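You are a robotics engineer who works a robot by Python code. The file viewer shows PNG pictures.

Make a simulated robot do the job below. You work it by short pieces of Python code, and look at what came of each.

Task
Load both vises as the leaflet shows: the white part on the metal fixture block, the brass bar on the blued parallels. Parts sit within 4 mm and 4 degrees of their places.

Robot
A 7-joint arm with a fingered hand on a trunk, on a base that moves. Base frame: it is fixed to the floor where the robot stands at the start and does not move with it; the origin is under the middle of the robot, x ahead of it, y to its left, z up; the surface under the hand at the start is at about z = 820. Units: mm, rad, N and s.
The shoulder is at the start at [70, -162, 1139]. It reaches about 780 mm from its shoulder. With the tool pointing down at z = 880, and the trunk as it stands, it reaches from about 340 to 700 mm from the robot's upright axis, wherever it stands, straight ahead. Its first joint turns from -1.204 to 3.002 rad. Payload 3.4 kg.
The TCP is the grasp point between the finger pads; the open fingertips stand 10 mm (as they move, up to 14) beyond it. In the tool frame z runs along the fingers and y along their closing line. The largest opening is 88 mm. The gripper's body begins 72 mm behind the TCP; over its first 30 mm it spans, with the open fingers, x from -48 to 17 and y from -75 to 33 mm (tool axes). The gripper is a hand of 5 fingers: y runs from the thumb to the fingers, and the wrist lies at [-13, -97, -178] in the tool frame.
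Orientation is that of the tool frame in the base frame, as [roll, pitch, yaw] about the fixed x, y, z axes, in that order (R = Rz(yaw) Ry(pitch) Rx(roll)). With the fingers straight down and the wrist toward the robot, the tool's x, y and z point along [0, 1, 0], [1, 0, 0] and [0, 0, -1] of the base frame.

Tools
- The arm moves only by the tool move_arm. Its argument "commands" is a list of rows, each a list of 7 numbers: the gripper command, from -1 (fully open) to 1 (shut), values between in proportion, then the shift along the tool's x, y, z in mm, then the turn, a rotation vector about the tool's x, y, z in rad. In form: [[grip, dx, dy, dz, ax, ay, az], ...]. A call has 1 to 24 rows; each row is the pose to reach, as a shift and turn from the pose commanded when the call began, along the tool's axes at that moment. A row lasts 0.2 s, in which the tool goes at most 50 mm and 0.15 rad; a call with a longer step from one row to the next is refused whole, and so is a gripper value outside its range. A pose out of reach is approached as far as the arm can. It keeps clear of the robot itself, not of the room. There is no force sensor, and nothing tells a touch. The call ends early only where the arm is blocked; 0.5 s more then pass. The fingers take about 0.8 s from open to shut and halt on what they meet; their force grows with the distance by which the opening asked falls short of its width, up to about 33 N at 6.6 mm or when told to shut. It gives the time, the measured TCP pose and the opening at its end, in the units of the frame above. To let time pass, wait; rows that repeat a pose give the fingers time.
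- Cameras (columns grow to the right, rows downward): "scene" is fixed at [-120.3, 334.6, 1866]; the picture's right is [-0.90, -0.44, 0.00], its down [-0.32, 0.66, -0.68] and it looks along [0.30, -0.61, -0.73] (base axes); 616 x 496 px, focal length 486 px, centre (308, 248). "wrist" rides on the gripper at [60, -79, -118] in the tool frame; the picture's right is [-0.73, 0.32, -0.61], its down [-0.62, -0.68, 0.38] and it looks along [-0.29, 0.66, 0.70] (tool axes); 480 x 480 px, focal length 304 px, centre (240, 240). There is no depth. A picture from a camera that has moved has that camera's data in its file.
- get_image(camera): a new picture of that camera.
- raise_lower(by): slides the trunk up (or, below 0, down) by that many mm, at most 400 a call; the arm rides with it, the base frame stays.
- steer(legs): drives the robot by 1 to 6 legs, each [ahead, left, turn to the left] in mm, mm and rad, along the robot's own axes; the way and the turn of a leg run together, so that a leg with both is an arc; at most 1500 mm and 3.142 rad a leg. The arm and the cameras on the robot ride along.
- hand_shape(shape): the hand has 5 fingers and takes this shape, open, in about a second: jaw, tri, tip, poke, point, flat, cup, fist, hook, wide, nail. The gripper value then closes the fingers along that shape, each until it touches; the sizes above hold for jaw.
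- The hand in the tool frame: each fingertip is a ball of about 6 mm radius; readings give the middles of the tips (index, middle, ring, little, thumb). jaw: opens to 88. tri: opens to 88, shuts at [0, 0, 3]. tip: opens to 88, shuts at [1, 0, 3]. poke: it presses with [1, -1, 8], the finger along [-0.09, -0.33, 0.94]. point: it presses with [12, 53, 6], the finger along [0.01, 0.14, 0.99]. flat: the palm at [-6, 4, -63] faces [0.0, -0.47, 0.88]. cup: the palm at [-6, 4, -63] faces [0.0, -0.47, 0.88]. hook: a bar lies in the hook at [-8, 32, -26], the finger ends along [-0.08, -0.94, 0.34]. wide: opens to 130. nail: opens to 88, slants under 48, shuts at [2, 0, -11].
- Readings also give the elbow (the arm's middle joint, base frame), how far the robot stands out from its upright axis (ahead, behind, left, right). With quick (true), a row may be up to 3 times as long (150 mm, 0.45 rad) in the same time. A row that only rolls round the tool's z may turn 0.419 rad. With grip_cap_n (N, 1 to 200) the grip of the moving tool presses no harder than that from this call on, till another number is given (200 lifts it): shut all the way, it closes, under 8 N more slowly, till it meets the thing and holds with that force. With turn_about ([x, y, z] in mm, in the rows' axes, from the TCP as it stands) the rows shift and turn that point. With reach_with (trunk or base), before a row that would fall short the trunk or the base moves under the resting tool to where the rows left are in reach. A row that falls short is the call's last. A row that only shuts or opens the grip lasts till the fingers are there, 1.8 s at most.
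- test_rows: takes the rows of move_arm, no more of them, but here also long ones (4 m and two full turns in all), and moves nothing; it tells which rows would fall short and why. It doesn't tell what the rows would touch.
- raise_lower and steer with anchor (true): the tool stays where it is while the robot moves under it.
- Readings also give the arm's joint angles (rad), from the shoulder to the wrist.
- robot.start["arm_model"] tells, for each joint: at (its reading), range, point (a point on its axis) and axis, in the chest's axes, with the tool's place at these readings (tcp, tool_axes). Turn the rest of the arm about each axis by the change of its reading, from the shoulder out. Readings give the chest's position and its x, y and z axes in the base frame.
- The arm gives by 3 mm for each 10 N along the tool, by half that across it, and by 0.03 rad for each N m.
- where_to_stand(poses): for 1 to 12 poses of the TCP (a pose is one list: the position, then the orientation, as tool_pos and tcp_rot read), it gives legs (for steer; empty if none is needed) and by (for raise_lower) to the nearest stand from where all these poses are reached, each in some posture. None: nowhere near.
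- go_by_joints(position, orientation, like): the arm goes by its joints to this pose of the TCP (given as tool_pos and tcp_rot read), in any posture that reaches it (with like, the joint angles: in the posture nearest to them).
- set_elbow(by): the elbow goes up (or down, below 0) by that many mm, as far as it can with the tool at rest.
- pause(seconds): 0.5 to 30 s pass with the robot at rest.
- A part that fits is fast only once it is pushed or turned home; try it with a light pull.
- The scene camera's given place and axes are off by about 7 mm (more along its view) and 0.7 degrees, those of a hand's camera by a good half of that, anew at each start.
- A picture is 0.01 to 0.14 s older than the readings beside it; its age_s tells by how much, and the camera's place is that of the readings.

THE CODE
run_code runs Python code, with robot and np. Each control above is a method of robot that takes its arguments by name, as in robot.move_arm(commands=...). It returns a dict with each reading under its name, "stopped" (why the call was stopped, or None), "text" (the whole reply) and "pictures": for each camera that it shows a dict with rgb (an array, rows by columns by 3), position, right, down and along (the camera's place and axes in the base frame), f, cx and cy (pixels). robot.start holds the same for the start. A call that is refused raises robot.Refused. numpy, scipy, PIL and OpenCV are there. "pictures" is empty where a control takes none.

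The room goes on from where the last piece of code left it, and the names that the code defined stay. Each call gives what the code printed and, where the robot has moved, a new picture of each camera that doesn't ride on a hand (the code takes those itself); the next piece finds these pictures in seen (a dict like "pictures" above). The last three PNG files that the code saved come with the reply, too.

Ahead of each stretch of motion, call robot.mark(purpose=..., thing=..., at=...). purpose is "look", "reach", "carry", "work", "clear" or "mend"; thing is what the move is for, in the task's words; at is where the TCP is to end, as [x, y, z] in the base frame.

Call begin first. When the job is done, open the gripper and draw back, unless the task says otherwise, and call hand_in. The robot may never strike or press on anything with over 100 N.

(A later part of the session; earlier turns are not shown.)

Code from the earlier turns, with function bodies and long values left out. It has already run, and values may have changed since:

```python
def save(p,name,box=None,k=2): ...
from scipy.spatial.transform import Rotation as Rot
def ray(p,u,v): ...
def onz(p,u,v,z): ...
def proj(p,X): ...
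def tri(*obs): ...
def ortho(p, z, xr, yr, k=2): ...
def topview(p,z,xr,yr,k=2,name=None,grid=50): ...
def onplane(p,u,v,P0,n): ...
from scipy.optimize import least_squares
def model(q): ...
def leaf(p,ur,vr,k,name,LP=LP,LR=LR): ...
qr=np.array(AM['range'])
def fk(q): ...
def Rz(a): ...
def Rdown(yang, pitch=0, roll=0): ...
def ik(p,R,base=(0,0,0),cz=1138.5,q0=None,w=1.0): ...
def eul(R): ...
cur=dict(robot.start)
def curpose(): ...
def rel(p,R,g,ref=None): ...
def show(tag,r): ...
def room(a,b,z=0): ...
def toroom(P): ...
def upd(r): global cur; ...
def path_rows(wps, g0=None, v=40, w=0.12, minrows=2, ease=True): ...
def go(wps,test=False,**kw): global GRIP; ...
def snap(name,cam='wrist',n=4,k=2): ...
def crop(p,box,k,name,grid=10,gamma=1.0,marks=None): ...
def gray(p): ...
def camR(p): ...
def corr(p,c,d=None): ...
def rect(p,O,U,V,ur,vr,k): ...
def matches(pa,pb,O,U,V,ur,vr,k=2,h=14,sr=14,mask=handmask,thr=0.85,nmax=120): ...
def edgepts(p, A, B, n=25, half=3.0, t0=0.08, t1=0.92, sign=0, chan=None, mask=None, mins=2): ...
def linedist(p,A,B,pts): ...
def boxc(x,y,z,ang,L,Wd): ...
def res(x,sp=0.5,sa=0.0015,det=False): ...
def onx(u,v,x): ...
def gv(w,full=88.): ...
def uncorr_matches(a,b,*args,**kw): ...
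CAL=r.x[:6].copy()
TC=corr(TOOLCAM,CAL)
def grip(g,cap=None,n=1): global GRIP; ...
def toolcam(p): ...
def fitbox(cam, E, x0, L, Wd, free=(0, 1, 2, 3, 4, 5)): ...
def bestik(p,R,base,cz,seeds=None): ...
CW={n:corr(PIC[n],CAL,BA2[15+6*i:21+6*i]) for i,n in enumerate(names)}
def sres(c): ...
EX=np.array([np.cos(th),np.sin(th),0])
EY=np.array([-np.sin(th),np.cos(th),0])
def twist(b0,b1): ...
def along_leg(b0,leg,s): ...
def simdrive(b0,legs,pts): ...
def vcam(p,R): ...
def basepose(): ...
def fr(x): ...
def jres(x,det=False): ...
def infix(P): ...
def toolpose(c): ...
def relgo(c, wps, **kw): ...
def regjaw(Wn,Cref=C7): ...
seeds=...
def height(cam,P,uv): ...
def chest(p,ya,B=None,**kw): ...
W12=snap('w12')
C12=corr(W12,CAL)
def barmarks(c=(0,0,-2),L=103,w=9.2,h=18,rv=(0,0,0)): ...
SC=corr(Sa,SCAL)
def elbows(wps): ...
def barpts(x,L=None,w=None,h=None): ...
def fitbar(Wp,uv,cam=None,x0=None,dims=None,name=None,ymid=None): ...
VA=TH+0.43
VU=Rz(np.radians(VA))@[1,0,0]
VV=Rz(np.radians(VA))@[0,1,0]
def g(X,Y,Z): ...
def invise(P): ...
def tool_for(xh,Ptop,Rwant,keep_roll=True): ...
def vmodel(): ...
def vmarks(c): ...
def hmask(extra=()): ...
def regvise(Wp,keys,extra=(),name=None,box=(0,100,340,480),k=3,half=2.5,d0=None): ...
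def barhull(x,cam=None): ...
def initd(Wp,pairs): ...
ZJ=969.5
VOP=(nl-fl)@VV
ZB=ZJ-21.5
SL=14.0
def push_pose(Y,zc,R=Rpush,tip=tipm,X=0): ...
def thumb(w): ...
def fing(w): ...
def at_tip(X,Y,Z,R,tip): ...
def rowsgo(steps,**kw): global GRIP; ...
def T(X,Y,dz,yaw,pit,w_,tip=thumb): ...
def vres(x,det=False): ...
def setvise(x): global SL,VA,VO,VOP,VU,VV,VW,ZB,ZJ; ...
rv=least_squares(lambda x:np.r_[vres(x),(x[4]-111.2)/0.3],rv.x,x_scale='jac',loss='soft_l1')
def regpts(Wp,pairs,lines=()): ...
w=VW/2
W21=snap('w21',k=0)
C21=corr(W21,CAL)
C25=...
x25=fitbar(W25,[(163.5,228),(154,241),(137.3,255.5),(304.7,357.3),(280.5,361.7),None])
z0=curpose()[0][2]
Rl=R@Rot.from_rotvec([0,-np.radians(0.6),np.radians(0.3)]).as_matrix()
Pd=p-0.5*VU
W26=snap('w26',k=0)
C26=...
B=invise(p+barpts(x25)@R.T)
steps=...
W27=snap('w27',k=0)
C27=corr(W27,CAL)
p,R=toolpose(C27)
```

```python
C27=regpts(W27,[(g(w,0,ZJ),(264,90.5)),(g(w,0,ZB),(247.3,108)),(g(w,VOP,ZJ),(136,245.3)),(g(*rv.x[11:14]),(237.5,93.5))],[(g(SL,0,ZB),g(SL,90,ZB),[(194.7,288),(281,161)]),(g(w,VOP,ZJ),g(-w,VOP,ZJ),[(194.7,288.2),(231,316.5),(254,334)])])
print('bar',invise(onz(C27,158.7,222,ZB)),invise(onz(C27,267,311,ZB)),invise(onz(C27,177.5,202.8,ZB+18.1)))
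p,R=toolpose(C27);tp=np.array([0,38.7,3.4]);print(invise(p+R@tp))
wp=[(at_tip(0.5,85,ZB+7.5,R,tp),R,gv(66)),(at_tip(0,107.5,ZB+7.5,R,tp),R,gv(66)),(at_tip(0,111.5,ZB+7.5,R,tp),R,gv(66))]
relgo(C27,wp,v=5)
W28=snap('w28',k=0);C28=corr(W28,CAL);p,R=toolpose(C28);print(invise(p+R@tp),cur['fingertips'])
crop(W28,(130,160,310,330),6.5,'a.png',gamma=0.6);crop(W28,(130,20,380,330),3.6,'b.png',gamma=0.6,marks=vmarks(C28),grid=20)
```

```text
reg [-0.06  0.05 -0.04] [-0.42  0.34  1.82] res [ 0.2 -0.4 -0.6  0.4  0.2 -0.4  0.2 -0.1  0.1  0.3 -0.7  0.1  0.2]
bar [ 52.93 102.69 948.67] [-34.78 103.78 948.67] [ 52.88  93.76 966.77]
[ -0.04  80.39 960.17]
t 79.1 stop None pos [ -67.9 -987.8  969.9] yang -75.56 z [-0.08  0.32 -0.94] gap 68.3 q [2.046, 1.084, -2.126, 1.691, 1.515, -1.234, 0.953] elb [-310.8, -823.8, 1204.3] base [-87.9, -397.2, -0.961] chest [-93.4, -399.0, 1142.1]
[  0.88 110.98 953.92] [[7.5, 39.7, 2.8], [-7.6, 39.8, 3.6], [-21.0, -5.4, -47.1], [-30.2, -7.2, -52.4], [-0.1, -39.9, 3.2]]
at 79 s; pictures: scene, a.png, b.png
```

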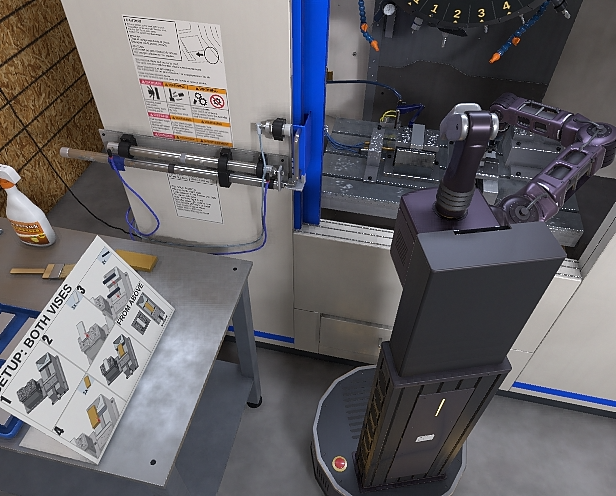

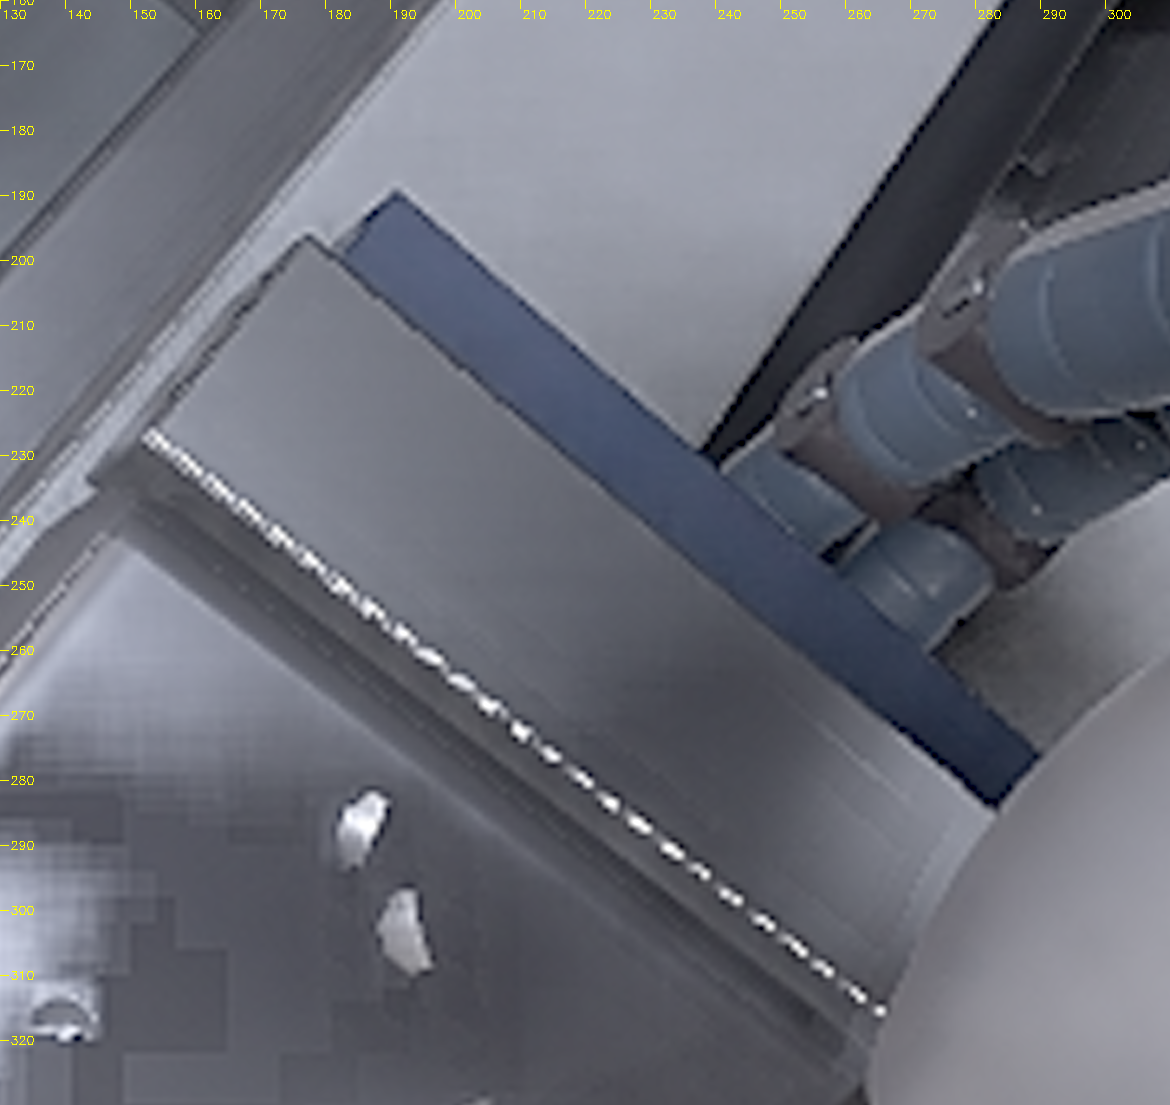

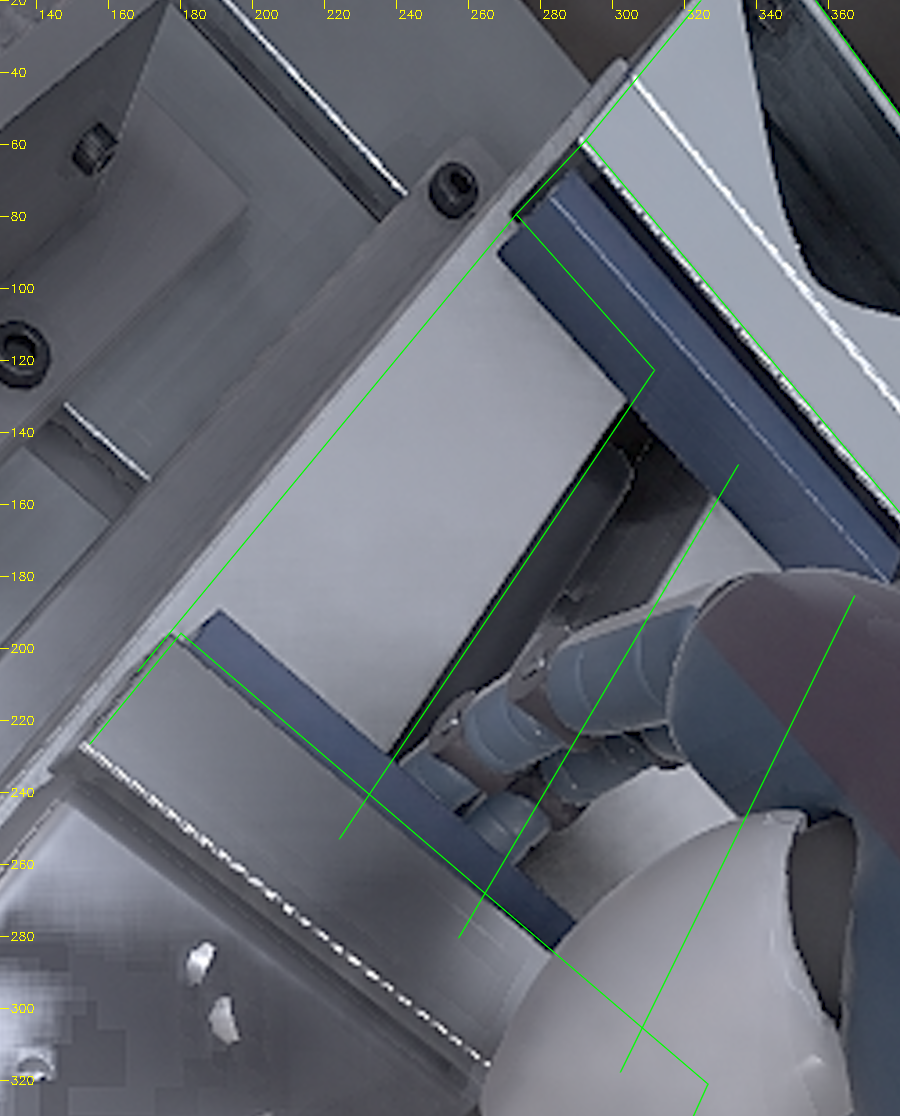

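```python
C28=regpts(W28,[(g(w,0,ZJ),(290.3,59.3)),(g(w,0,ZB),(271.7,79.5)),(g(w,VOP,ZJ),(177.3,195.6)),(g(*rv.x[11:14]),(255.7,72.7))],[(g(SL,0,ZB),g(SL,90,ZB),[(237.7,229.5),(303.5,131.5)]),(g(w,VOP,ZJ),g(-w,VOP,ZJ),[(230,240),(283.3,284.3)])])
print('near bar top far edge',invise(onz(C28,190.7,189,ZB+18.1)),invise(onz(C28,290,276.3,ZB+18.1)),VOP-9.2)
print('far bar',invise(onz(C28,267.7,90,ZB)),invise(onz(C28,346.5,178.5,ZB)))
S28=snap('s28','scene',n=8,k=0);crop(S28,(90,225,190,310),11,'a.png',gamma=0.9)
crop(W12,(320,380,480,480),7,'b.png',gamma=0.7);crop(W21,(320,380,480,480),7,'c.png',gamma=0.7)
```

```text
reg [-0.02 -0.05 -0.07] [-0.83 -0.33  1.14] res [ 0.  -0.4 -0.5 -0.   0.6 -0.1  0.2  0.1 -0.1  0.1  0.1 -0.7]
near bar top far edge [ 52.49 115.63 966.77] [-23.47 115.95 966.77] 115.6285914919242
far bar [ 52.87   9.4  948.67] [-37.08  10.71 948.67]
at 79 s; pictures: a.png, b.png, c.png
```

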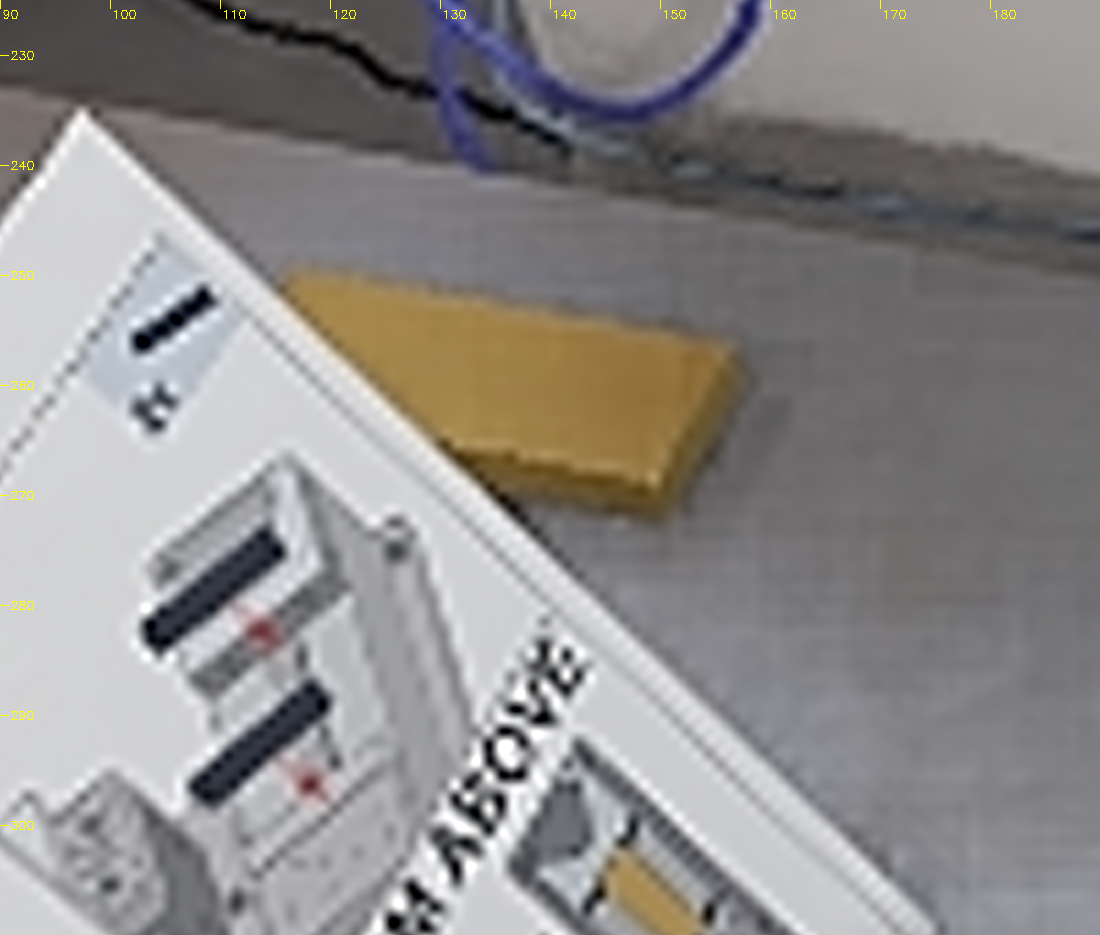

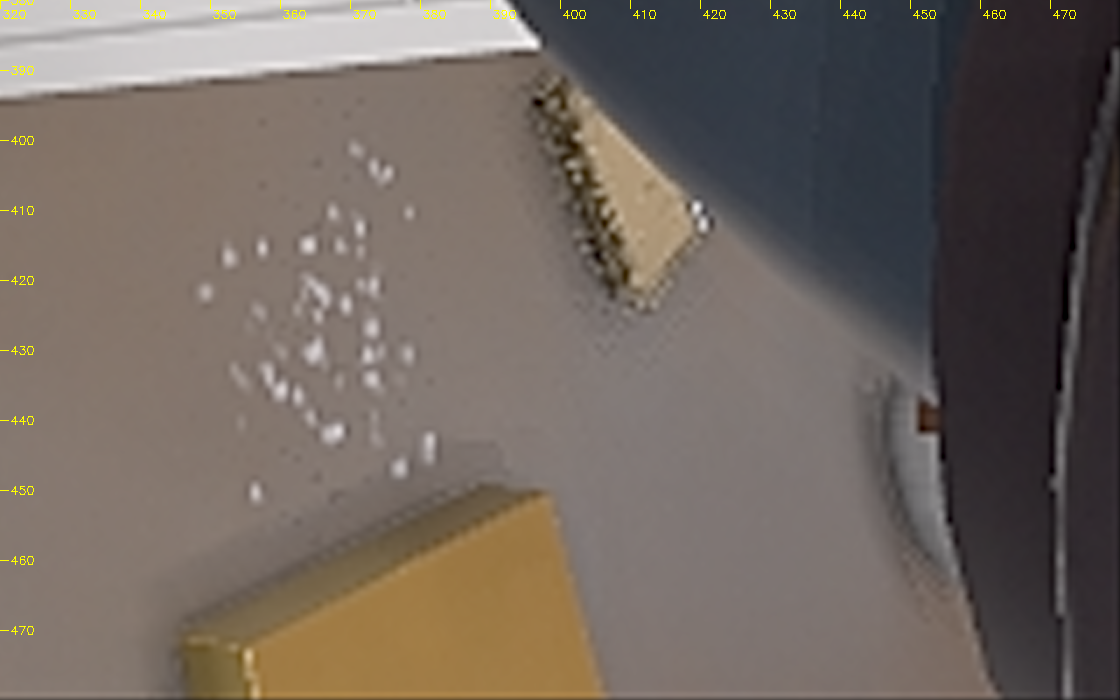

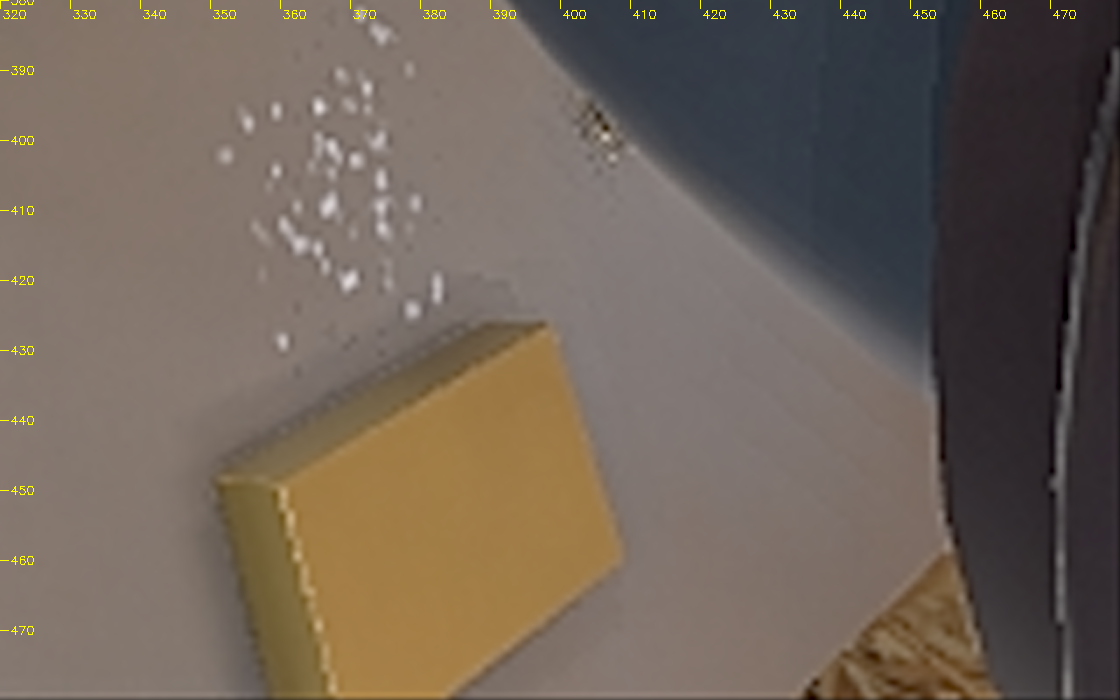

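```python
print(tri((C21,360,449.5),(SC,149.7,268.5),(C12,355.3,473)),tri((C21,409,460.5),(SC,116.7,249.3)))
for z in (836,):
    q=np.array([onz(C21,*uv,z) for uv in ((360,449.5),(398.7,426.3),(409,460.5))]);print(q,toroom(q),np.linalg.norm(np.diff(q,axis=0),axis=1),height(C21,q[0],(350.7,448.5)))
    q2=np.array([onz(SC,*uv,z) for uv in ((149.7,268.5),(156.7,256.5),(116.7,249.3))]);print(q2,toroom(q2),np.linalg.norm(np.diff(q2,axis=0),axis=1))
BC=(q2[0]+q2[2])/2;BA=np.degrees(np.arctan2(*(q2[2]-q2[1])[1::-1]));print(BC,toroom(BC),BA,np.degrees(np.arctan2(*(q[1]-q[0])[1::-1])))
print('leaflet corners',toroom(onz(C12,273.5,398,822)),toroom(tri((CW['w0'],411,185.5),(SC,97.5,235))[0]))
for (bx,by,h) in ((0,-150,0),(0,-250,10),(0,-150,-20),(10,-100,-15),(0,-250,-10),(10,-300,0),(10,-50,-25),(10,-200,25)):
    B=np.r_[room(bx,by)[:2],np.radians(h)]
    for ya in (BA+90,BA-90):
        r=bestik(BC,Rdown(ya),B,1138,seeds);print((bx,by,h,round(ya)),r[0],'err %.1f m %.2f'%r[1:3],'elb',toroom(r[3]).round(0),'wr',toroom(r[4]).round(0))
```

```text
(array([ 643.95, -266.12,  840.24]), [array([0.49, 0.04]), array([0.04, 0.46]), array([0.35, 0.75])]) (array([ 776.97, -283.64,  837.29]), [array([0.65, 0.59]), array([-0.01,  0.37])])
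[[ 649.02 -266.46  836.  ]
 [ 766.85 -236.22  836.  ]
 [ 777.76 -283.02  836.  ]] [[ 564.19 -417.04  836.  ]
 [ 685.84 -416.52  836.  ]
 [ 684.97 -464.56  836.  ]] [121.65  48.05] (array([15.37]), array([-0.  ,  0.03]))
[[ 648.31 -269.87  836.  ]
 [ 659.29 -314.58  836.  ]
 [ 779.05 -285.55  836.  ]] [[ 562.66 -420.17  836.  ]
 [ 562.38 -466.21  836.  ]
 [ 685.6  -467.33  836.  ]] [ 46.04 123.23]
[ 713.68 -277.71  836.  ] [ 624.13 -443.75  836.  ] 13.627479803036284 14.395448097263138
leaflet corners [ 448.08 -310.59  822.  ] [ 588.48 -316.93 1064.51]
(0, -150, 0, 104) [ 1.44  0.17 -2.26  0.2  -0.27  1.38  1.2 ] err 70.4 m 0.04 elb [ 315. -425. 1079.] wr [ 557. -512. 1029.]
(0, -150, 0, -76) [ 1.39 -0.11 -1.99  0.2   1.27 -1.37  1.79] err 21.1 m 0.04 elb [ 331. -336. 1073.] wr [ 587. -347. 1017.]
(0, -250, 10, 104) [ 1.4   0.22 -2.07  0.2  -0.43  1.38  1.32] err 26.5 m 0.04 elb [ 354. -479. 1074.] wr [ 605. -534. 1020.]
(0, -250, 10, -76) [ 1.48 -0.11 -2.57  0.34  1.88 -1.41  1.98] err 1.1 m 0.00 elb [ 362. -388. 1086.] wr [ 611. -347. 1014.]
(0, -150, -20, 104) [ 1.42 -0.19 -1.95  0.2   2.51 -1.3  -1.89] err 117.4 m 0.11 elb [ 258. -416. 1083.] wr [ 503. -496. 1036.]
(0, -150, -20, -76) [ 1.34 -0.4  -1.57  0.29  0.77 -1.37  1.79] err 71.7 m 0.00 elb [ 270. -349. 1075.] wr [ 527. -350. 1024.]
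(10, -100, -15, 104) [ 1.43 -0.03 -2.02  0.2   2.59 -1.35 -1.96] err 111.7 m 0.06 elb [ 274. -391. 1083.] wr [ 513. -489. 1037.]
(10, -100, -15, -76) [ 1.38 -0.29 -1.84  0.2   1.07 -1.3   1.72] err 53.8 m 0.11 elb [ 294. -311. 1075.] wr [ 549. -342. 1021.]
(0, -250, -10, 104) [ 1.43 -0.17 -2.29  0.2  -0.26  1.28  1.33] err 72.8 m 0.14 elb [ 297. -479. 1079.] wr [ 551. -524. 1028.]
(0, -250, -10, -76) [ 1.42 -0.4  -2.11  0.31  1.36 -1.41  1.97] err 50.5 m 0.00 elb [ 302. -404. 1082.] wr [ 554. -361. 1022.]
(10, -300, 0, 104) [ 1.41 -0.05 -2.13  0.2  -0.4   1.3   1.4 ] err 34.6 m 0.11 elb [ 340. -507. 1075.] wr [ 595. -536. 1021.]
(10, -300, 0, -76) [ 1.47 -0.37 -2.57  0.33  1.87 -1.41  2.05] err 25.2 m 0.00 elb [ 339. -420. 1087.] wr [ 584. -356. 1017.]
(10, -50, -25, 104) [ 1.44 -0.15 -2.06  0.2   2.6  -1.32 -2.01] err 152.7 m 0.10 elb [ 238. -350. 1087.] wr [ 472. -462. 1043.]
(10, -50, -25, -76) [ 1.34 -0.38 -1.48  0.2   0.68 -1.23  1.64] err 86.0 m 0.02 elb [ 260. -280. 1076.] wr [ 512. -332. 1024.]
(10, -200, 25, 104) [ 1.45  0.63 -2.44  0.33 -0.05  1.41  1.17] err 4.0 m 0.00 elb [ 391. -461. 1085.] wr [ 631. -539. 1015.]
(10, -200, 25, -76) [ 1.69  0.54 -2.42  1.08  1.55 -1.36  2.32] err 0.0 m 0.06 elb [ 405. -433. 1150.] wr [ 612. -347. 1014.]
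at 79 s; pictures: none, as the robot has not moved
```

```python
print('leg foot',toroom(onz(SC,255,404,0)),'leg top',toroom(onplane(SC,243,300,room(330,0),EX)))
print('shelf',toroom(tri((C12,80,273),(C21,79,270))[0]),[toroom(onplane(C12,*uv,room(0,70),EY)).round(0) for uv in ((80,273),(66,288))],toroom(onz(C12,66,290,0)))
BC=room(624.3,-441.5,836)
for lean in (0,15,22):
    Rg=Rdown(104.3,roll=-lean)
    print('lean',lean,'z',toroom(Rg[:,2]))
    for (bx,by,h) in ((20,-200,14),(20,-200,30),(20,-260,25),(20,-150,40)):
        B=np.r_[room(bx,by)[:2],np.radians(h)]
        r=bestik(BC,Rg,B,1140,seeds[1:3]);print('  pick',(bx,by,h),r[0],'err %.1f m %.2f'%r[1:3],'elb',toroom(r[3]).round(0),'wr',toroom(r[4]).round(0))
    for (bx,by,h) in ((-300,-362,-35),(-260,-362,-25),(-240,-362,-40),(-330,-362,-20)):
        B=np.r_[room(bx,by)[:2],np.radians(h)]
        r=bestik(g(0,62,995),Rdown(VA,roll=-lean),B,1140,seeds[1:3]);print('  place',(bx,by,h),r[0],'err %.1f m %.2f'%r[1:3],'elb',toroom(r[3]).round(0),'wr',toroom(r[4]).round(0))
```

```text
leg foot [ 333.32 -469.82    0.  ] leg top [ 330.   -490.33  667.38]
shelf [285.72 -20.73 399.37] [array([337.,  70., 124.]), array([330.,  70., -55.])] [322.6   47.21   0.  ]
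lean 0 z [ 0.  0. -1.]
  pick (20, -200, 14) [ 1.42  0.4  -2.21  0.27  2.86 -1.41 -1.92] err 14.6 m 0.00 elb [ 376. -461. 1079.] wr [ 621. -533. 1017.]
  pick (20, -200, 30) [ 1.27  0.92 -1.53  0.62  2.29 -1.38 -1.76] err 0.0 m 0.03 elb [ 386. -501. 1080.] wr [ 637. -538. 1014.]
  pick (20, -260, 25) [ 1.3   0.78 -1.53  0.76  2.21 -1.28 -1.58] err 0.0 m 0.14 elb [ 383. -554. 1077.] wr [ 637. -538. 1014.]
  pick (20, -150, 40) [ 1.41  1.13 -2.19  0.5   2.86 -1.41 -2.05] err 4.0 m 0.00 elb [ 403. -442. 1100.] wr [ 633. -536. 1015.]
  place (-300, -362, -35) [ 1.74  1.25 -1.7   1.07  2.17 -1.31 -1.11] err 0.0 m 0.10 elb [-511. -798. 1158.] wr [ -404. -1037.  1173.]
  place (-260, -362, -25) [-0.02  1.72 -0.13  1.09  2.4  -1.29 -1.29] err 0.0 m 0.13 elb [-478. -786. 1183.] wr [ -404. -1037.  1173.]
  place (-240, -362, -40) [ 1.76  1.2  -1.76  0.97  2.24 -1.37 -1.24] err 0.0 m 0.04 elb [-475. -785. 1162.] wr [ -404. -1037.  1173.]
  place (-330, -362, -20) [ 1.31  1.59 -1.19  1.18  2.08 -1.34 -1.05] err 0.0 m 0.07 elb [-518. -802. 1145.] wr [ -404. -1037.  1173.]
lean 15 z [ 0.26  0.   -0.97]
  pick (20, -200, 14) [ 1.43  0.68 -1.88  0.8  -0.62  1.03  1.24] err 0.0 m 0.38 elb [ 342. -534. 1096.] wr [ 591. -539. 1011.]
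  pick (20, -200, 30) [ 1.37  1.15 -1.78  1.07 -0.71  0.96  1.29] err 0.0 m 0.46 elb [ 346. -556. 1105.] wr [ 591. -539. 1011.]
  pick (20, -260, 25) [ 1.14  0.97 -1.31  1.17  2.01 -0.99 -1.53] err 0.0 m 0.42 elb [ 342. -605. 1065.] wr [ 591. -538. 1011.]
  pick (20, -150, 40) [ 1.2   1.4  -1.66  0.95 -0.58  1.08  1.09] err 0.0 m 0.34 elb [ 350. -501. 1109.] wr [ 591. -539. 1011.]
  place (-300, -362, -35) [ 1.55  1.41 -1.45  1.4   1.92 -1.09 -1.03] err 0.0 m 0.32 elb [-551. -775. 1143.] wr [-404. -991. 1170.]
  place (-260, -362, -25) [ 1.22  1.75 -1.2   1.41  2.1  -1.08 -1.21] err 0.0 m 0.33 elb [-520. -755. 1160.] wr [-404. -991. 1170.]
  place (-240, -362, -40) [ 1.59  1.38 -1.48  1.32  2.   -1.14 -1.17] err 0.0 m 0.27 elb [-520. -757. 1144.] wr [-404. -991. 1170.]
  place (-330, -362, -20) [ 1.24  1.75 -1.22  1.48  2.01 -1.02 -1.04] err 0.0 m 0.39 elb [-555. -776. 1159.] wr [-404. -991. 1170.]
lean 22 z [ 0.37  0.   -0.93]
  pick (20, -200, 14) [ 1.41  0.78 -1.83  0.98 -0.68  0.87  1.22] err 0.0 m 0.55 elb [ 324. -558. 1096.] wr [ 570. -539. 1005.]
  pick (20, -200, 30) [ 1.31  1.23 -1.71  1.21 -0.74  0.81  1.25] err 0.0 m 0.60 elb [ 328. -572. 1103.] wr [ 570. -539. 1005.]
  pick (20, -260, 25) [ 1.4   1.04 -1.79  1.3  -0.85  0.69  1.45] err 0.0 m 0.72 elb [ 339. -619. 1103.] wr [ 570. -539. 1006.]
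  pick (20, -150, 40) [ 1.08  1.47 -1.56  1.09 -0.54  0.93  1.  ] err 0.0 m 0.49 elb [ 331. -516. 1113.] wr [ 570. -539. 1005.]
  place (-300, -362, -35) [ 1.45  1.46 -1.36  1.53  1.82 -0.98 -1.  ] err 0.0 m 0.44 elb [-566. -764. 1140.] wr [-405. -970. 1165.]
  place (-260, -362, -25) [ 1.34  1.8  -1.33  1.53  2.02 -0.95 -1.2 ] err 0.0 m 0.46 elb [-534. -742. 1157.] wr [-404. -970. 1165.]
  place (-240, -362, -40) [ 1.47  1.44 -1.37  1.46  1.92 -1.02 -1.16] err 0.0 m 0.39 elb [-536. -744. 1139.] wr [-404. -970. 1165.]
  place (-330, -362, -20) [ 1.32  1.8  -1.31  1.6   1.91 -0.9  -1.02] err 0.0 m 0.52 elb [-569. -765. 1159.] wr [-404. -970. 1165.]
at 79 s; pictures: none, as the robot has not moved
```

```python
LEAN=18
pc=np.array([385,0,1015.]);rr=bestik(pc,Rdown(90,roll=-LEAN),(0,0,0),1140,[np.array([2.05,0.8,-1.9,2.2,1.9,-0.9,-0.4])]);show('carry',rr)
MB=np.r_[room(-260,-170)[:2],np.radians(18)];BB=np.r_[room(20,-185)[:2],np.radians(18)]
b0=np.array(cur['robot x, y, heading']);simdrive(b0,[twist(b0,MB),twist(MB,BB)],[pc+[30,0,0],rr[3]])
p,R=curpose();P,Rc=chest(pc,90,roll=-LEAN);print(toroom(P))
wp=[(p-VV*8+[0,0,6],R,gv(66)),(p-VV*10+[0,0,36],Rdown(VA-90+4,pitch=-14),gv(66)),(room(-170,-860,1016),Rdown(-22,roll=-8),gv(70)),(P,Rc,gv(72))]
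elbows(wp);go(wp,test=True,w=0.14)
```

```text
carry [ 1.82  0.78 -1.66  2.32  1.46 -0.86 -0.03] err 0.0 marg 0.20 elb [ 303. -356. 1198.] wr [ 342.  -97. 1188.]
0.12 [-177. -336.] h -46 [[30.0, -696.0], [-335.0, -776.0]]
0.25 [-177. -308.] h -37 [[85.0, -631.0], [-263.0, -768.0]]
0.38 [-181. -281.] h -28 [[128.0, -557.0], [-193.0, -748.0]]
0.50 [-189. -254.] h -19 [[160.0, -478.0], [-127.0, -717.0]]
0.62 [-202. -229.] h -9 [[179.0, -395.0], [-66.0, -677.0]]
0.75 [-218. -206.] h -0 [[184.0, -310.0], [-13.0, -627.0]]
0.88 [-237. -186.] h 9 [[176.0, -225.0], [31.0, -569.0]]
1.00 [-260. -170.] h 18 [[154.0, -142.0], [66.0, -505.0]]
0.12 [-225. -172.] h 18 [[189.0, -144.0], [101.0, -507.0]]
0.25 [-190. -174.] h 18 [[224.0, -146.0], [136.0, -509.0]]
0.38 [-155. -176.] h 18 [[259.0, -148.0], [171.0, -511.0]]
0.50 [-120. -178.] h 18 [[294.0, -150.0], [206.0, -513.0]]
0.62 [ -85. -179.] h 18 [[329.0, -152.0], [241.0, -515.0]]
0.75 [ -50. -181.] h 18 [[364.0, -153.0], [276.0, -516.0]]
0.88 [ -15. -183.] h 18 [[399.0, -155.0], [311.0, -518.0]]
1.00 [  20. -185.] h 18 [[434.0, -157.0], [346.0, -520.0]]
[ -51.08 -723.85 1015.  ]
[-299. -945. 1007.] m 0.17 e 0.0 elb [-511. -715. 1209.] wr [-318. -893. 1202.]
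[-257. -918. 1010.] m 0.23 e 0.0 elb [-513. -715. 1202.] wr [-291. -856. 1200.]
[-216. -891. 1013.] m 0.29 e 0.0 elb [-509. -720. 1198.] wr [-267. -823. 1197.]
[-175. -863. 1016.] m 0.35 e 0.0 elb [-498. -730. 1195.] wr [-244. -796. 1194.]
[-141. -827. 1016.] m 0.27 e 0.0 elb [-487. -738. 1191.] wr [-226. -771. 1191.]
[-108. -789. 1015.] m 0.22 e 0.0 elb [-468. -751. 1190.] wr [-205. -750. 1189.]
[ -76. -752. 1015.] m 0.19 e 0.0 elb [-440. -765. 1191.] wr [-180. -731. 1188.]
[ -51. -724. 1015.] m 0.19 e 0.0 elb [-413. -775. 1192.] wr [-157. -718. 1188.]
16 every row is in reach
fingertips at the last pose, as now bent (base frame): [[156.0, -686.0, 1009.0], [164.0, -697.0, 1012.0], [125.0, -722.0, 1065.0], [128.0, -728.0, 1073.0], [95.0, -737.0, 1011.0]]
at 79 s; pictures: scene
```

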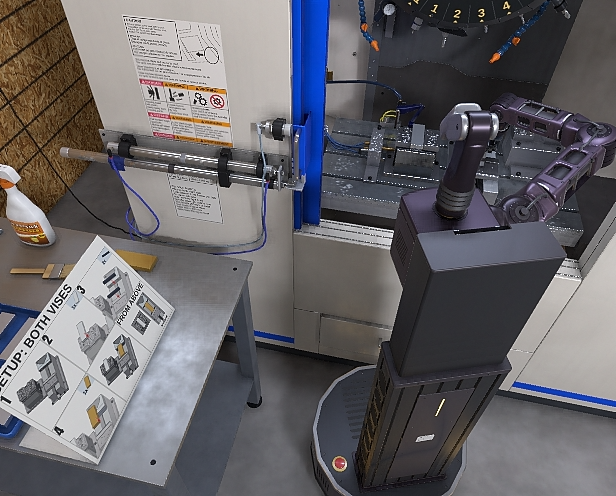

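```python
robot.mark(purpose='clear',thing='second blued parallel',at=list(P))
go(wp,w=0.14);print(toroom(curpose()[0]),toroom(np.array(cur['elbow'])))
b0=np.array(cur['robot x, y, heading']);B=basepose()
el=Rz(B[2]).T@(np.array(cur['elbow'])-np.r_[B[:2],0]);print('elbow in chest',el)
if el[1]>-385:
    robot.mark(purpose='reach',thing='brass bar',at=list(BC))
    upd(robot.steer(legs=[twist(b0,MB),twist(MB,BB)]));print(toroom(curpose()[0]),toroom(np.array(cur['elbow'])),toroom(np.array(cur['chest position'])))
    Rg=Rdown(104.3,roll=-LEAN)
    wp=[(room(430,-400,965),Rdown(106,roll=-LEAN),gv(72)),(room(570,-441,895),Rg,gv(72)),(room(622,-441.5,868),Rg,gv(72))]
    elbows(wp);go(wp+[(room(624,-441.5,832),Rg,gv(72))],test=True)
    S29=snap('s29','scene',k=0);crop(S29,(380,95,510,215),8,'b.png',gamma=0.7)
```

```text
t 83.6 stop None pos [ 127.3 -715.2 1014.1] yang 35.07 z [ 0.17 -0.25 -0.95] gap 72.7 q [2.056, 0.731, -1.934, 2.318, 1.494, -0.66, 0.003] elb [-207.6, -837.8, 1248.5] base [-87.9, -397.2, -0.961] chest [-93.1, -398.0, 1140.9]
[ -51.4  -724.62 1014.1 ] [-406.11 -761.63 1248.5 ]
elbow in chest [ 294.62 -346.03 1248.5 ]
t 88.8 stop None pos [ 427.6  -59.9 1014.8] yang 107.65 z [ 0.3   0.09 -0.95] gap 72.7 q [2.058, 0.733, -1.934, 2.321, 1.492, -0.66, 0.003] elb [445.4, -419.1, 1247.3] base [63.5, -177.5, 0.307] chest [60.8, -176.7, 1140.0]
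[ 399.98 -162.61 1014.8 ] [ 329.43 -515.27 1247.3 ] [  15.76 -186.2  1140.  ]
[ 407. -219. 1003.] m 0.17 e 0.0 elb [ 300. -571. 1177.] wr [ 369. -318. 1176.]
[ 417. -294.  987.] m 0.21 e 0.0 elb [ 240. -616. 1146.] wr [ 378. -393. 1160.]
[ 426. -370.  971.] m 0.34 e 0.0 elb [ 187. -638. 1135.] wr [ 387. -468. 1144.]
[ 470. -412.  945.] m 0.42 e 0.0 elb [ 198. -634. 1124.] wr [ 429. -509. 1118.]
[ 537. -431.  912.] m 0.39 e 0.0 elb [ 246. -610. 1106.] wr [ 495. -529. 1085.]
[ 605. -441.  877.] m 0.31 e 0.0 elb [ 303. -565. 1085.] wr [ 562. -538. 1050.]
14 every row is in reach
fingertips at the last pose, as now bent (base frame): [[697.0, -237.0, 826.0], [711.0, -233.0, 830.0], [721.0, -280.0, 882.0], [728.0, -280.0, 890.0], [726.0, -317.0, 828.0]]
at 89 s; pictures: scene, b.png
```

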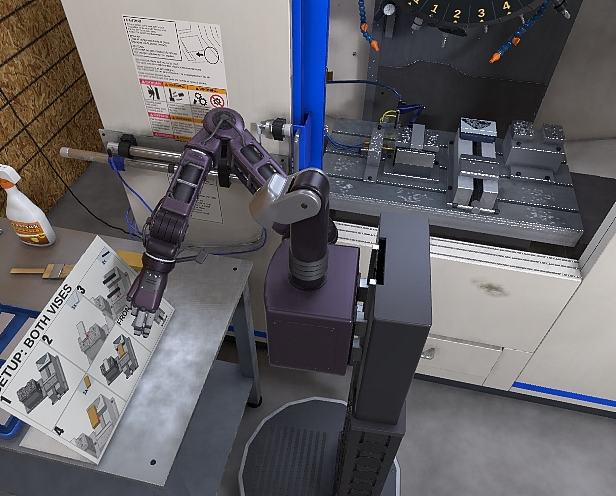

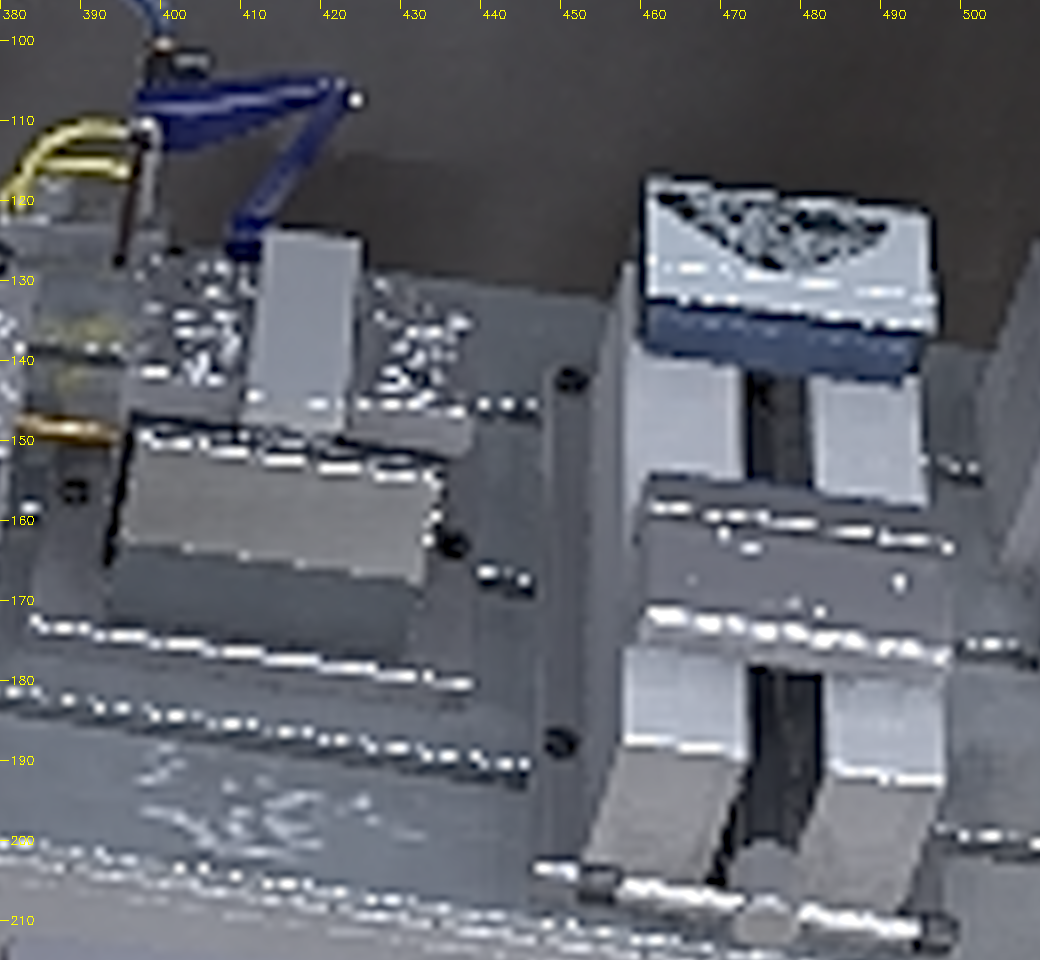

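```python
for nm,uv,ys in (('damper',(279,129),(-640,-660)),('handle top',(297,131),(-610,-630)),('handle bot',(297,178),(-610,-630)),('clamp',(223,186),(-615,-625)),('cable',(265,245),(-640,-670)),('cable2',(150,235),(-640,-660))):
    print(nm,[toroom(onplane(SC,*uv,room(0,y),EY)).round(0) for y in ys])
def elbows2(wps,sw=15,step=1):
    q=np.array(cur['joint angles']);B=basepose();p0,R0=curpose();Bm=Rz(B[2]);c=np.r_[B[:2],cur['chest position'][2]]
    for row in path_rows(wps,w=0.14)[::step]:
        P=p0+R0@np.array(row[1:4]);R=R0@Rot.from_rotvec(row[4:]).as_matrix();pl=Bm.T@(P-c);Rl=Bm.T@R
        def swv(J):
            a=J[5]-J[1];a/=np.linalg.norm(a);e=J[3]-J[1];e-=a*(e@a);s=np.cross(a,[0,0,1.]);s/=np.linalg.norm(s);return np.degrees(np.arctan2(e@np.cross(s,a),e@s))
        def ff(q):
            a,b,J=fk(q);return np.r_[a-pl,300*Rot.from_matrix(b.T@Rl).as_rotvec(),0.1*(swv(J)-sw)]
        r=least_squares(ff,np.clip(q,qr[:,0]+1e-3,qr[:,1]-1e-3),bounds=(qr[:,0],qr[:,1]));q=r.x;J=fk(q)[2];Jw=J@Bm.T+c
        print(toroom(P).round(0),q,'e %.1f sw %.0f'%(np.linalg.norm(r.fun[:6]),swv(J)),'elb',toroom(Jw[3]).round(0),'wr',toroom(Jw[5]).round(0))
wp=[(room(520,-230,1085),Rg,gv(72)),(room(600,-320,1100),Rg,gv(72)),(room(624,-415,1060),Rg,gv(72)),(room(624,-441,980),Rg,gv(72)),(room(624,-441.5,870),Rg,gv(72))]
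elbows2(wp,15);go(wp,test=True)
wpb=[(room(490,-280,1010),Rg,gv(72)),(room(520,-395,1000),Rg,gv(72)),(room(600,-435,930),Rg,gv(72)),(room(624,-441.5,870),Rg,gv(72))]
elbows2(wpb,45);elbows2(wpb,15,2)
```

```text
damper [array([ 237., -640., 1193.]), array([ 243., -660., 1179.])]
handle top [array([ 185., -610., 1214.]), array([ 189., -630., 1200.])]
handle bot [array([ 186., -610., 1073.]), array([ 190., -630., 1056.])]
clamp [array([ 395., -615., 1004.]), array([ 400., -625.,  995.])]
cable [array([ 296., -640.,  766.]), array([ 306., -670.,  732.])]
cable2 [array([ 689., -640.,  723.]), array([ 704., -660.,  700.])]
[ 415. -171. 1024.] [ 2.03  0.77 -1.88  2.27  1.58 -0.7  -0.12] e 0.0 sw 15 elb [ 326. -524. 1239.] wr [ 377. -270. 1196.]
[ 445. -188. 1041.] [ 2.07  0.8  -1.91  2.15  1.77 -0.71 -0.33] e 0.0 sw 15 elb [ 317. -531. 1246.] wr [ 405. -286. 1214.]
[ 475. -204. 1058.] [ 2.11  0.81 -1.93  2.02  1.94 -0.75 -0.52] e 0.0 sw 15 elb [ 312. -534. 1252.] wr [ 434. -302. 1231.]
[ 504. -221. 1076.] [ 2.14  0.8  -1.95  1.88  2.07 -0.8  -0.69] e 0.0 sw 15 elb [ 310. -532. 1257.] wr [ 462. -318. 1249.]
[ 532. -244. 1087.] [ 2.15  0.8  -1.97  1.74  2.19 -0.86 -0.85] e 0.0 sw 15 elb [ 310. -532. 1259.] wr [ 489. -340. 1260.]
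[ 557. -272. 1092.] [ 2.14  0.8  -2.    1.6   2.29 -0.92 -1.02] e 0.0 sw 15 elb [ 310. -533. 1257.] wr [ 515. -369. 1265.]
[ 583. -300. 1097.] [ 2.13  0.79 -2.02  1.44  2.37 -1.   -1.17] e 0.0 sw 15 elb [ 314. -530. 1254.] wr [ 540. -397. 1270.]
[ 603. -331. 1095.] [ 2.1   0.78 -2.03  1.29  2.43 -1.08 -1.3 ] e 0.0 sw 15 elb [ 318. -528. 1249.] wr [ 560. -428. 1268.]
[ 611. -365. 1081.] [ 2.06  0.81 -2.04  1.21  2.46 -1.12 -1.42] e 0.0 sw 15 elb [ 317. -535. 1238.] wr [ 569. -462. 1254.]
[ 620. -400. 1066.] [ 2.01  0.83 -2.04  1.1   2.49 -1.18 -1.53] e 0.0 sw 15 elb [ 319. -539. 1226.] wr [ 577. -497. 1239.]
[ 624. -422. 1040.] [ 1.94  0.85 -2.03  1.05  2.49 -1.18 -1.61] e 0.0 sw 15 elb [ 320. -544. 1210.] wr [ 581. -519. 1213.]
[ 624. -433. 1003.] [ 1.85  0.88 -1.99  1.05  2.48 -1.15 -1.67] e 0.0 sw 15 elb [ 320. -550. 1190.] wr [ 581. -530. 1176.]
[ 624. -441.  966.] [ 1.75  0.89 -1.95  1.03  2.46 -1.11 -1.72] e 0.0 sw 15 elb [ 321. -553. 1169.] wr [ 581. -538. 1139.]
[ 624. -441.  928.] [ 1.65  0.89 -1.9   1.02  2.44 -1.07 -1.77] e 0.0 sw 15 elb [ 323. -552. 1148.] wr [ 581. -538. 1101.]
[ 624. -441.  889.] [ 1.53  0.88 -1.84  0.98  2.43 -1.03 -1.82] e 0.0 sw 15 elb [ 326. -548. 1125.] wr [ 581. -538. 1062.]
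[ 624. -442.  870.] [ 1.48  0.86 -1.81  0.95  2.43 -1.02 -1.85] e 0.0 sw 15 elb [ 328. -544. 1113.] wr [ 581. -538. 1043.]
16 every row is in reach
fingertips at the last pose, as now bent (base frame): [[698.0, -237.0, 864.0], [711.0, -233.0, 868.0], [721.0, -280.0, 920.0], [728.0, -279.0, 928.0], [726.0, -317.0, 866.0]]
[ 411. -177. 1014.] [ 2.47  0.54 -2.48  2.29  1.8  -0.19 -0.22] e 0.0 sw 45 elb [ 292. -473. 1341.] wr [ 373. -276. 1187.]
[ 434. -207. 1013.] [ 2.49  0.59 -2.57  2.23  2.26 -0.21 -0.76] e 0.0 sw 45 elb [ 284. -490. 1336.] wr [ 394. -305. 1186.]
[ 456. -236. 1012.] [ 2.46  0.7  -2.57  2.15  2.34 -0.31 -0.94] e 0.0 sw 40 elb [ 281. -517. 1317.] wr [ 416. -334. 1185.]
[ 479. -266. 1011.] [ 2.43  0.77 -2.57  2.06  2.42 -0.41 -1.09] e 0.0 sw 36 elb [ 277. -536. 1300.] wr [ 437. -363. 1184.]
[ 495. -298. 1008.] [ 2.41  0.86 -2.57  1.98  2.46 -0.5  -1.21] e 0.0 sw 33 elb [ 270. -555. 1283.] wr [ 452. -395. 1181.]
[ 504. -334. 1005.] [ 2.39  0.94 -2.57  1.9   2.47 -0.6  -1.32] e 0.0 sw 29 elb [ 259. -573. 1266.] wr [ 461. -431. 1178.]
[ 514. -370. 1002.] [ 2.38  1.01 -2.57  1.82  2.5  -0.7  -1.43] e 0.0 sw 27 elb [ 250. -586. 1252.] wr [ 471. -467. 1175.]
[ 528. -399.  993.] [ 2.33  1.03 -2.57  1.7   2.56 -0.77 -1.56] e 0.0 sw 27 elb [ 252. -589. 1243.] wr [ 485. -496. 1166.]
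[ 554. -412.  970.] [ 2.22  0.96 -2.57  1.55  2.7  -0.78 -1.73] e 0.0 sw 32 elb [ 275. -576. 1235.] wr [ 511. -509. 1143.]
[ 580. -425.  947.] [ 2.1   0.89 -2.57  1.37  2.84 -0.81 -1.89] e 0.0 sw 37 elb [ 299. -560. 1223.] wr [ 538. -522. 1120.]
[ 603. -436.  921.] [ 1.93  0.85 -2.46  1.18  2.86 -0.88 -1.96] e 0.0 sw 37 elb [ 319. -549. 1195.] wr [ 561. -533. 1095.]
[ 617. -440.  887.] [ 1.76  0.82 -2.35  1.04  2.86 -0.91 -2.02] e 0.0 sw 36 elb [ 333. -539. 1164.] wr [ 574. -537. 1060.]
[ 624. -442.  870.] [ 1.68  0.79 -2.3   0.95  2.86 -0.93 -2.05] e 0.0 sw 36 elb [ 340. -532. 1147.] wr [ 581. -538. 1043.]
[ 411. -177. 1014.] [ 2.02  0.8  -1.9   2.29  1.54 -0.69 -0.1 ] e 0.0 sw 15 elb [ 323. -530. 1234.] wr [ 373. -276. 1187.]
[ 456. -236. 1012.] [ 2.07  0.93 -2.03  2.15  1.81 -0.67 -0.52] e 0.0 sw 15 elb [ 294. -563. 1228.] wr [ 416. -334. 1185.]
[ 495. -298. 1008.] [ 2.12  1.03 -2.13  1.98  2.06 -0.72 -0.9 ] e 0.0 sw 15 elb [ 273. -583. 1221.] wr [ 452. -395. 1181.]
[ 514. -370. 1002.] [ 2.17  1.12 -2.24  1.82  2.26 -0.82 -1.25] e 0.0 sw 15 elb [ 248. -601. 1213.] wr [ 471. -467. 1175.]
[ 554. -412.  970.] [ 1.95  1.1  -2.11  1.55  2.34 -0.9  -1.49] e 0.0 sw 15 elb [ 267. -595. 1188.] wr [ 511. -509. 1143.]
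[ 603. -436.  921.] [ 1.67  0.97 -1.92  1.18  2.4  -0.99 -1.71] e 0.0 sw 15 elb [ 306. -569. 1149.] wr [ 561. -533. 1095.]
[ 624. -442.  870.] [ 1.48  0.86 -1.81  0.95  2.43 -1.02 -1.85] e 0.0 sw 15 elb [ 328. -544. 1113.] wr [ 581. -538. 1043.]
at 89 s; pictures: scene
```

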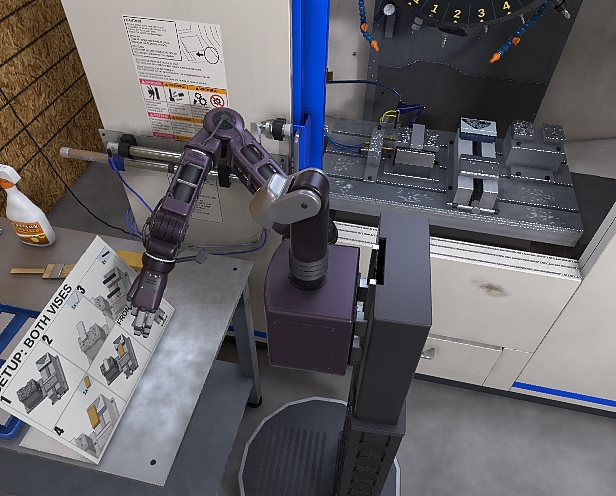

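```python
wp=[(room(520,-230,1088),Rg,gv(72)),(room(600,-320,1106),Rg,gv(72)),(room(624,-412,1080),Rg,gv(72)),(room(624,-440,1000),Rg,gv(72)),(room(624,-441.5,872),Rg,gv(72))]
t=robot.test_rows(commands=path_rows(wp))['text'];print(t)
if t.startswith('every'):
    go(wp);print(toroom(curpose()[0]),toroom(np.array(cur['elbow'])),cur['fingertips'])
    W30=snap('w30');C30=corr(W30,CAL)
```

```text
every row is in reach
fingertips at the last pose, as now bent (base frame): [[697.0, -237.0, 866.0], [711.0, -233.0, 870.0], [721.0, -280.0, 922.0], [728.0, -279.0, 930.0], [726.0, -317.0, 868.0]]
t 93.1 stop None pos [ 714.8 -276.1  872.2] yang 104.34 z [ 0.3   0.07 -0.95] gap 72.7 q [1.443, 0.878, -1.709, 0.969, 2.335, -1.044, -1.801] elb [449.1, -449.7, 1104.0] base [63.5, -177.4, 0.307] chest [64.2, -176.1, 1139.3]
[ 625.62 -442.46  872.2 ] [ 325.54 -545.84 1104.  ] [[7.7, 41.6, 2.7], [-7.0, 42.7, 3.1], [-21.0, -5.4, -47.1], [-30.2, -7.2, -52.4], [-0.7, -43.1, 2.4]]
at 93 s; pictures: scene, w30.png
```

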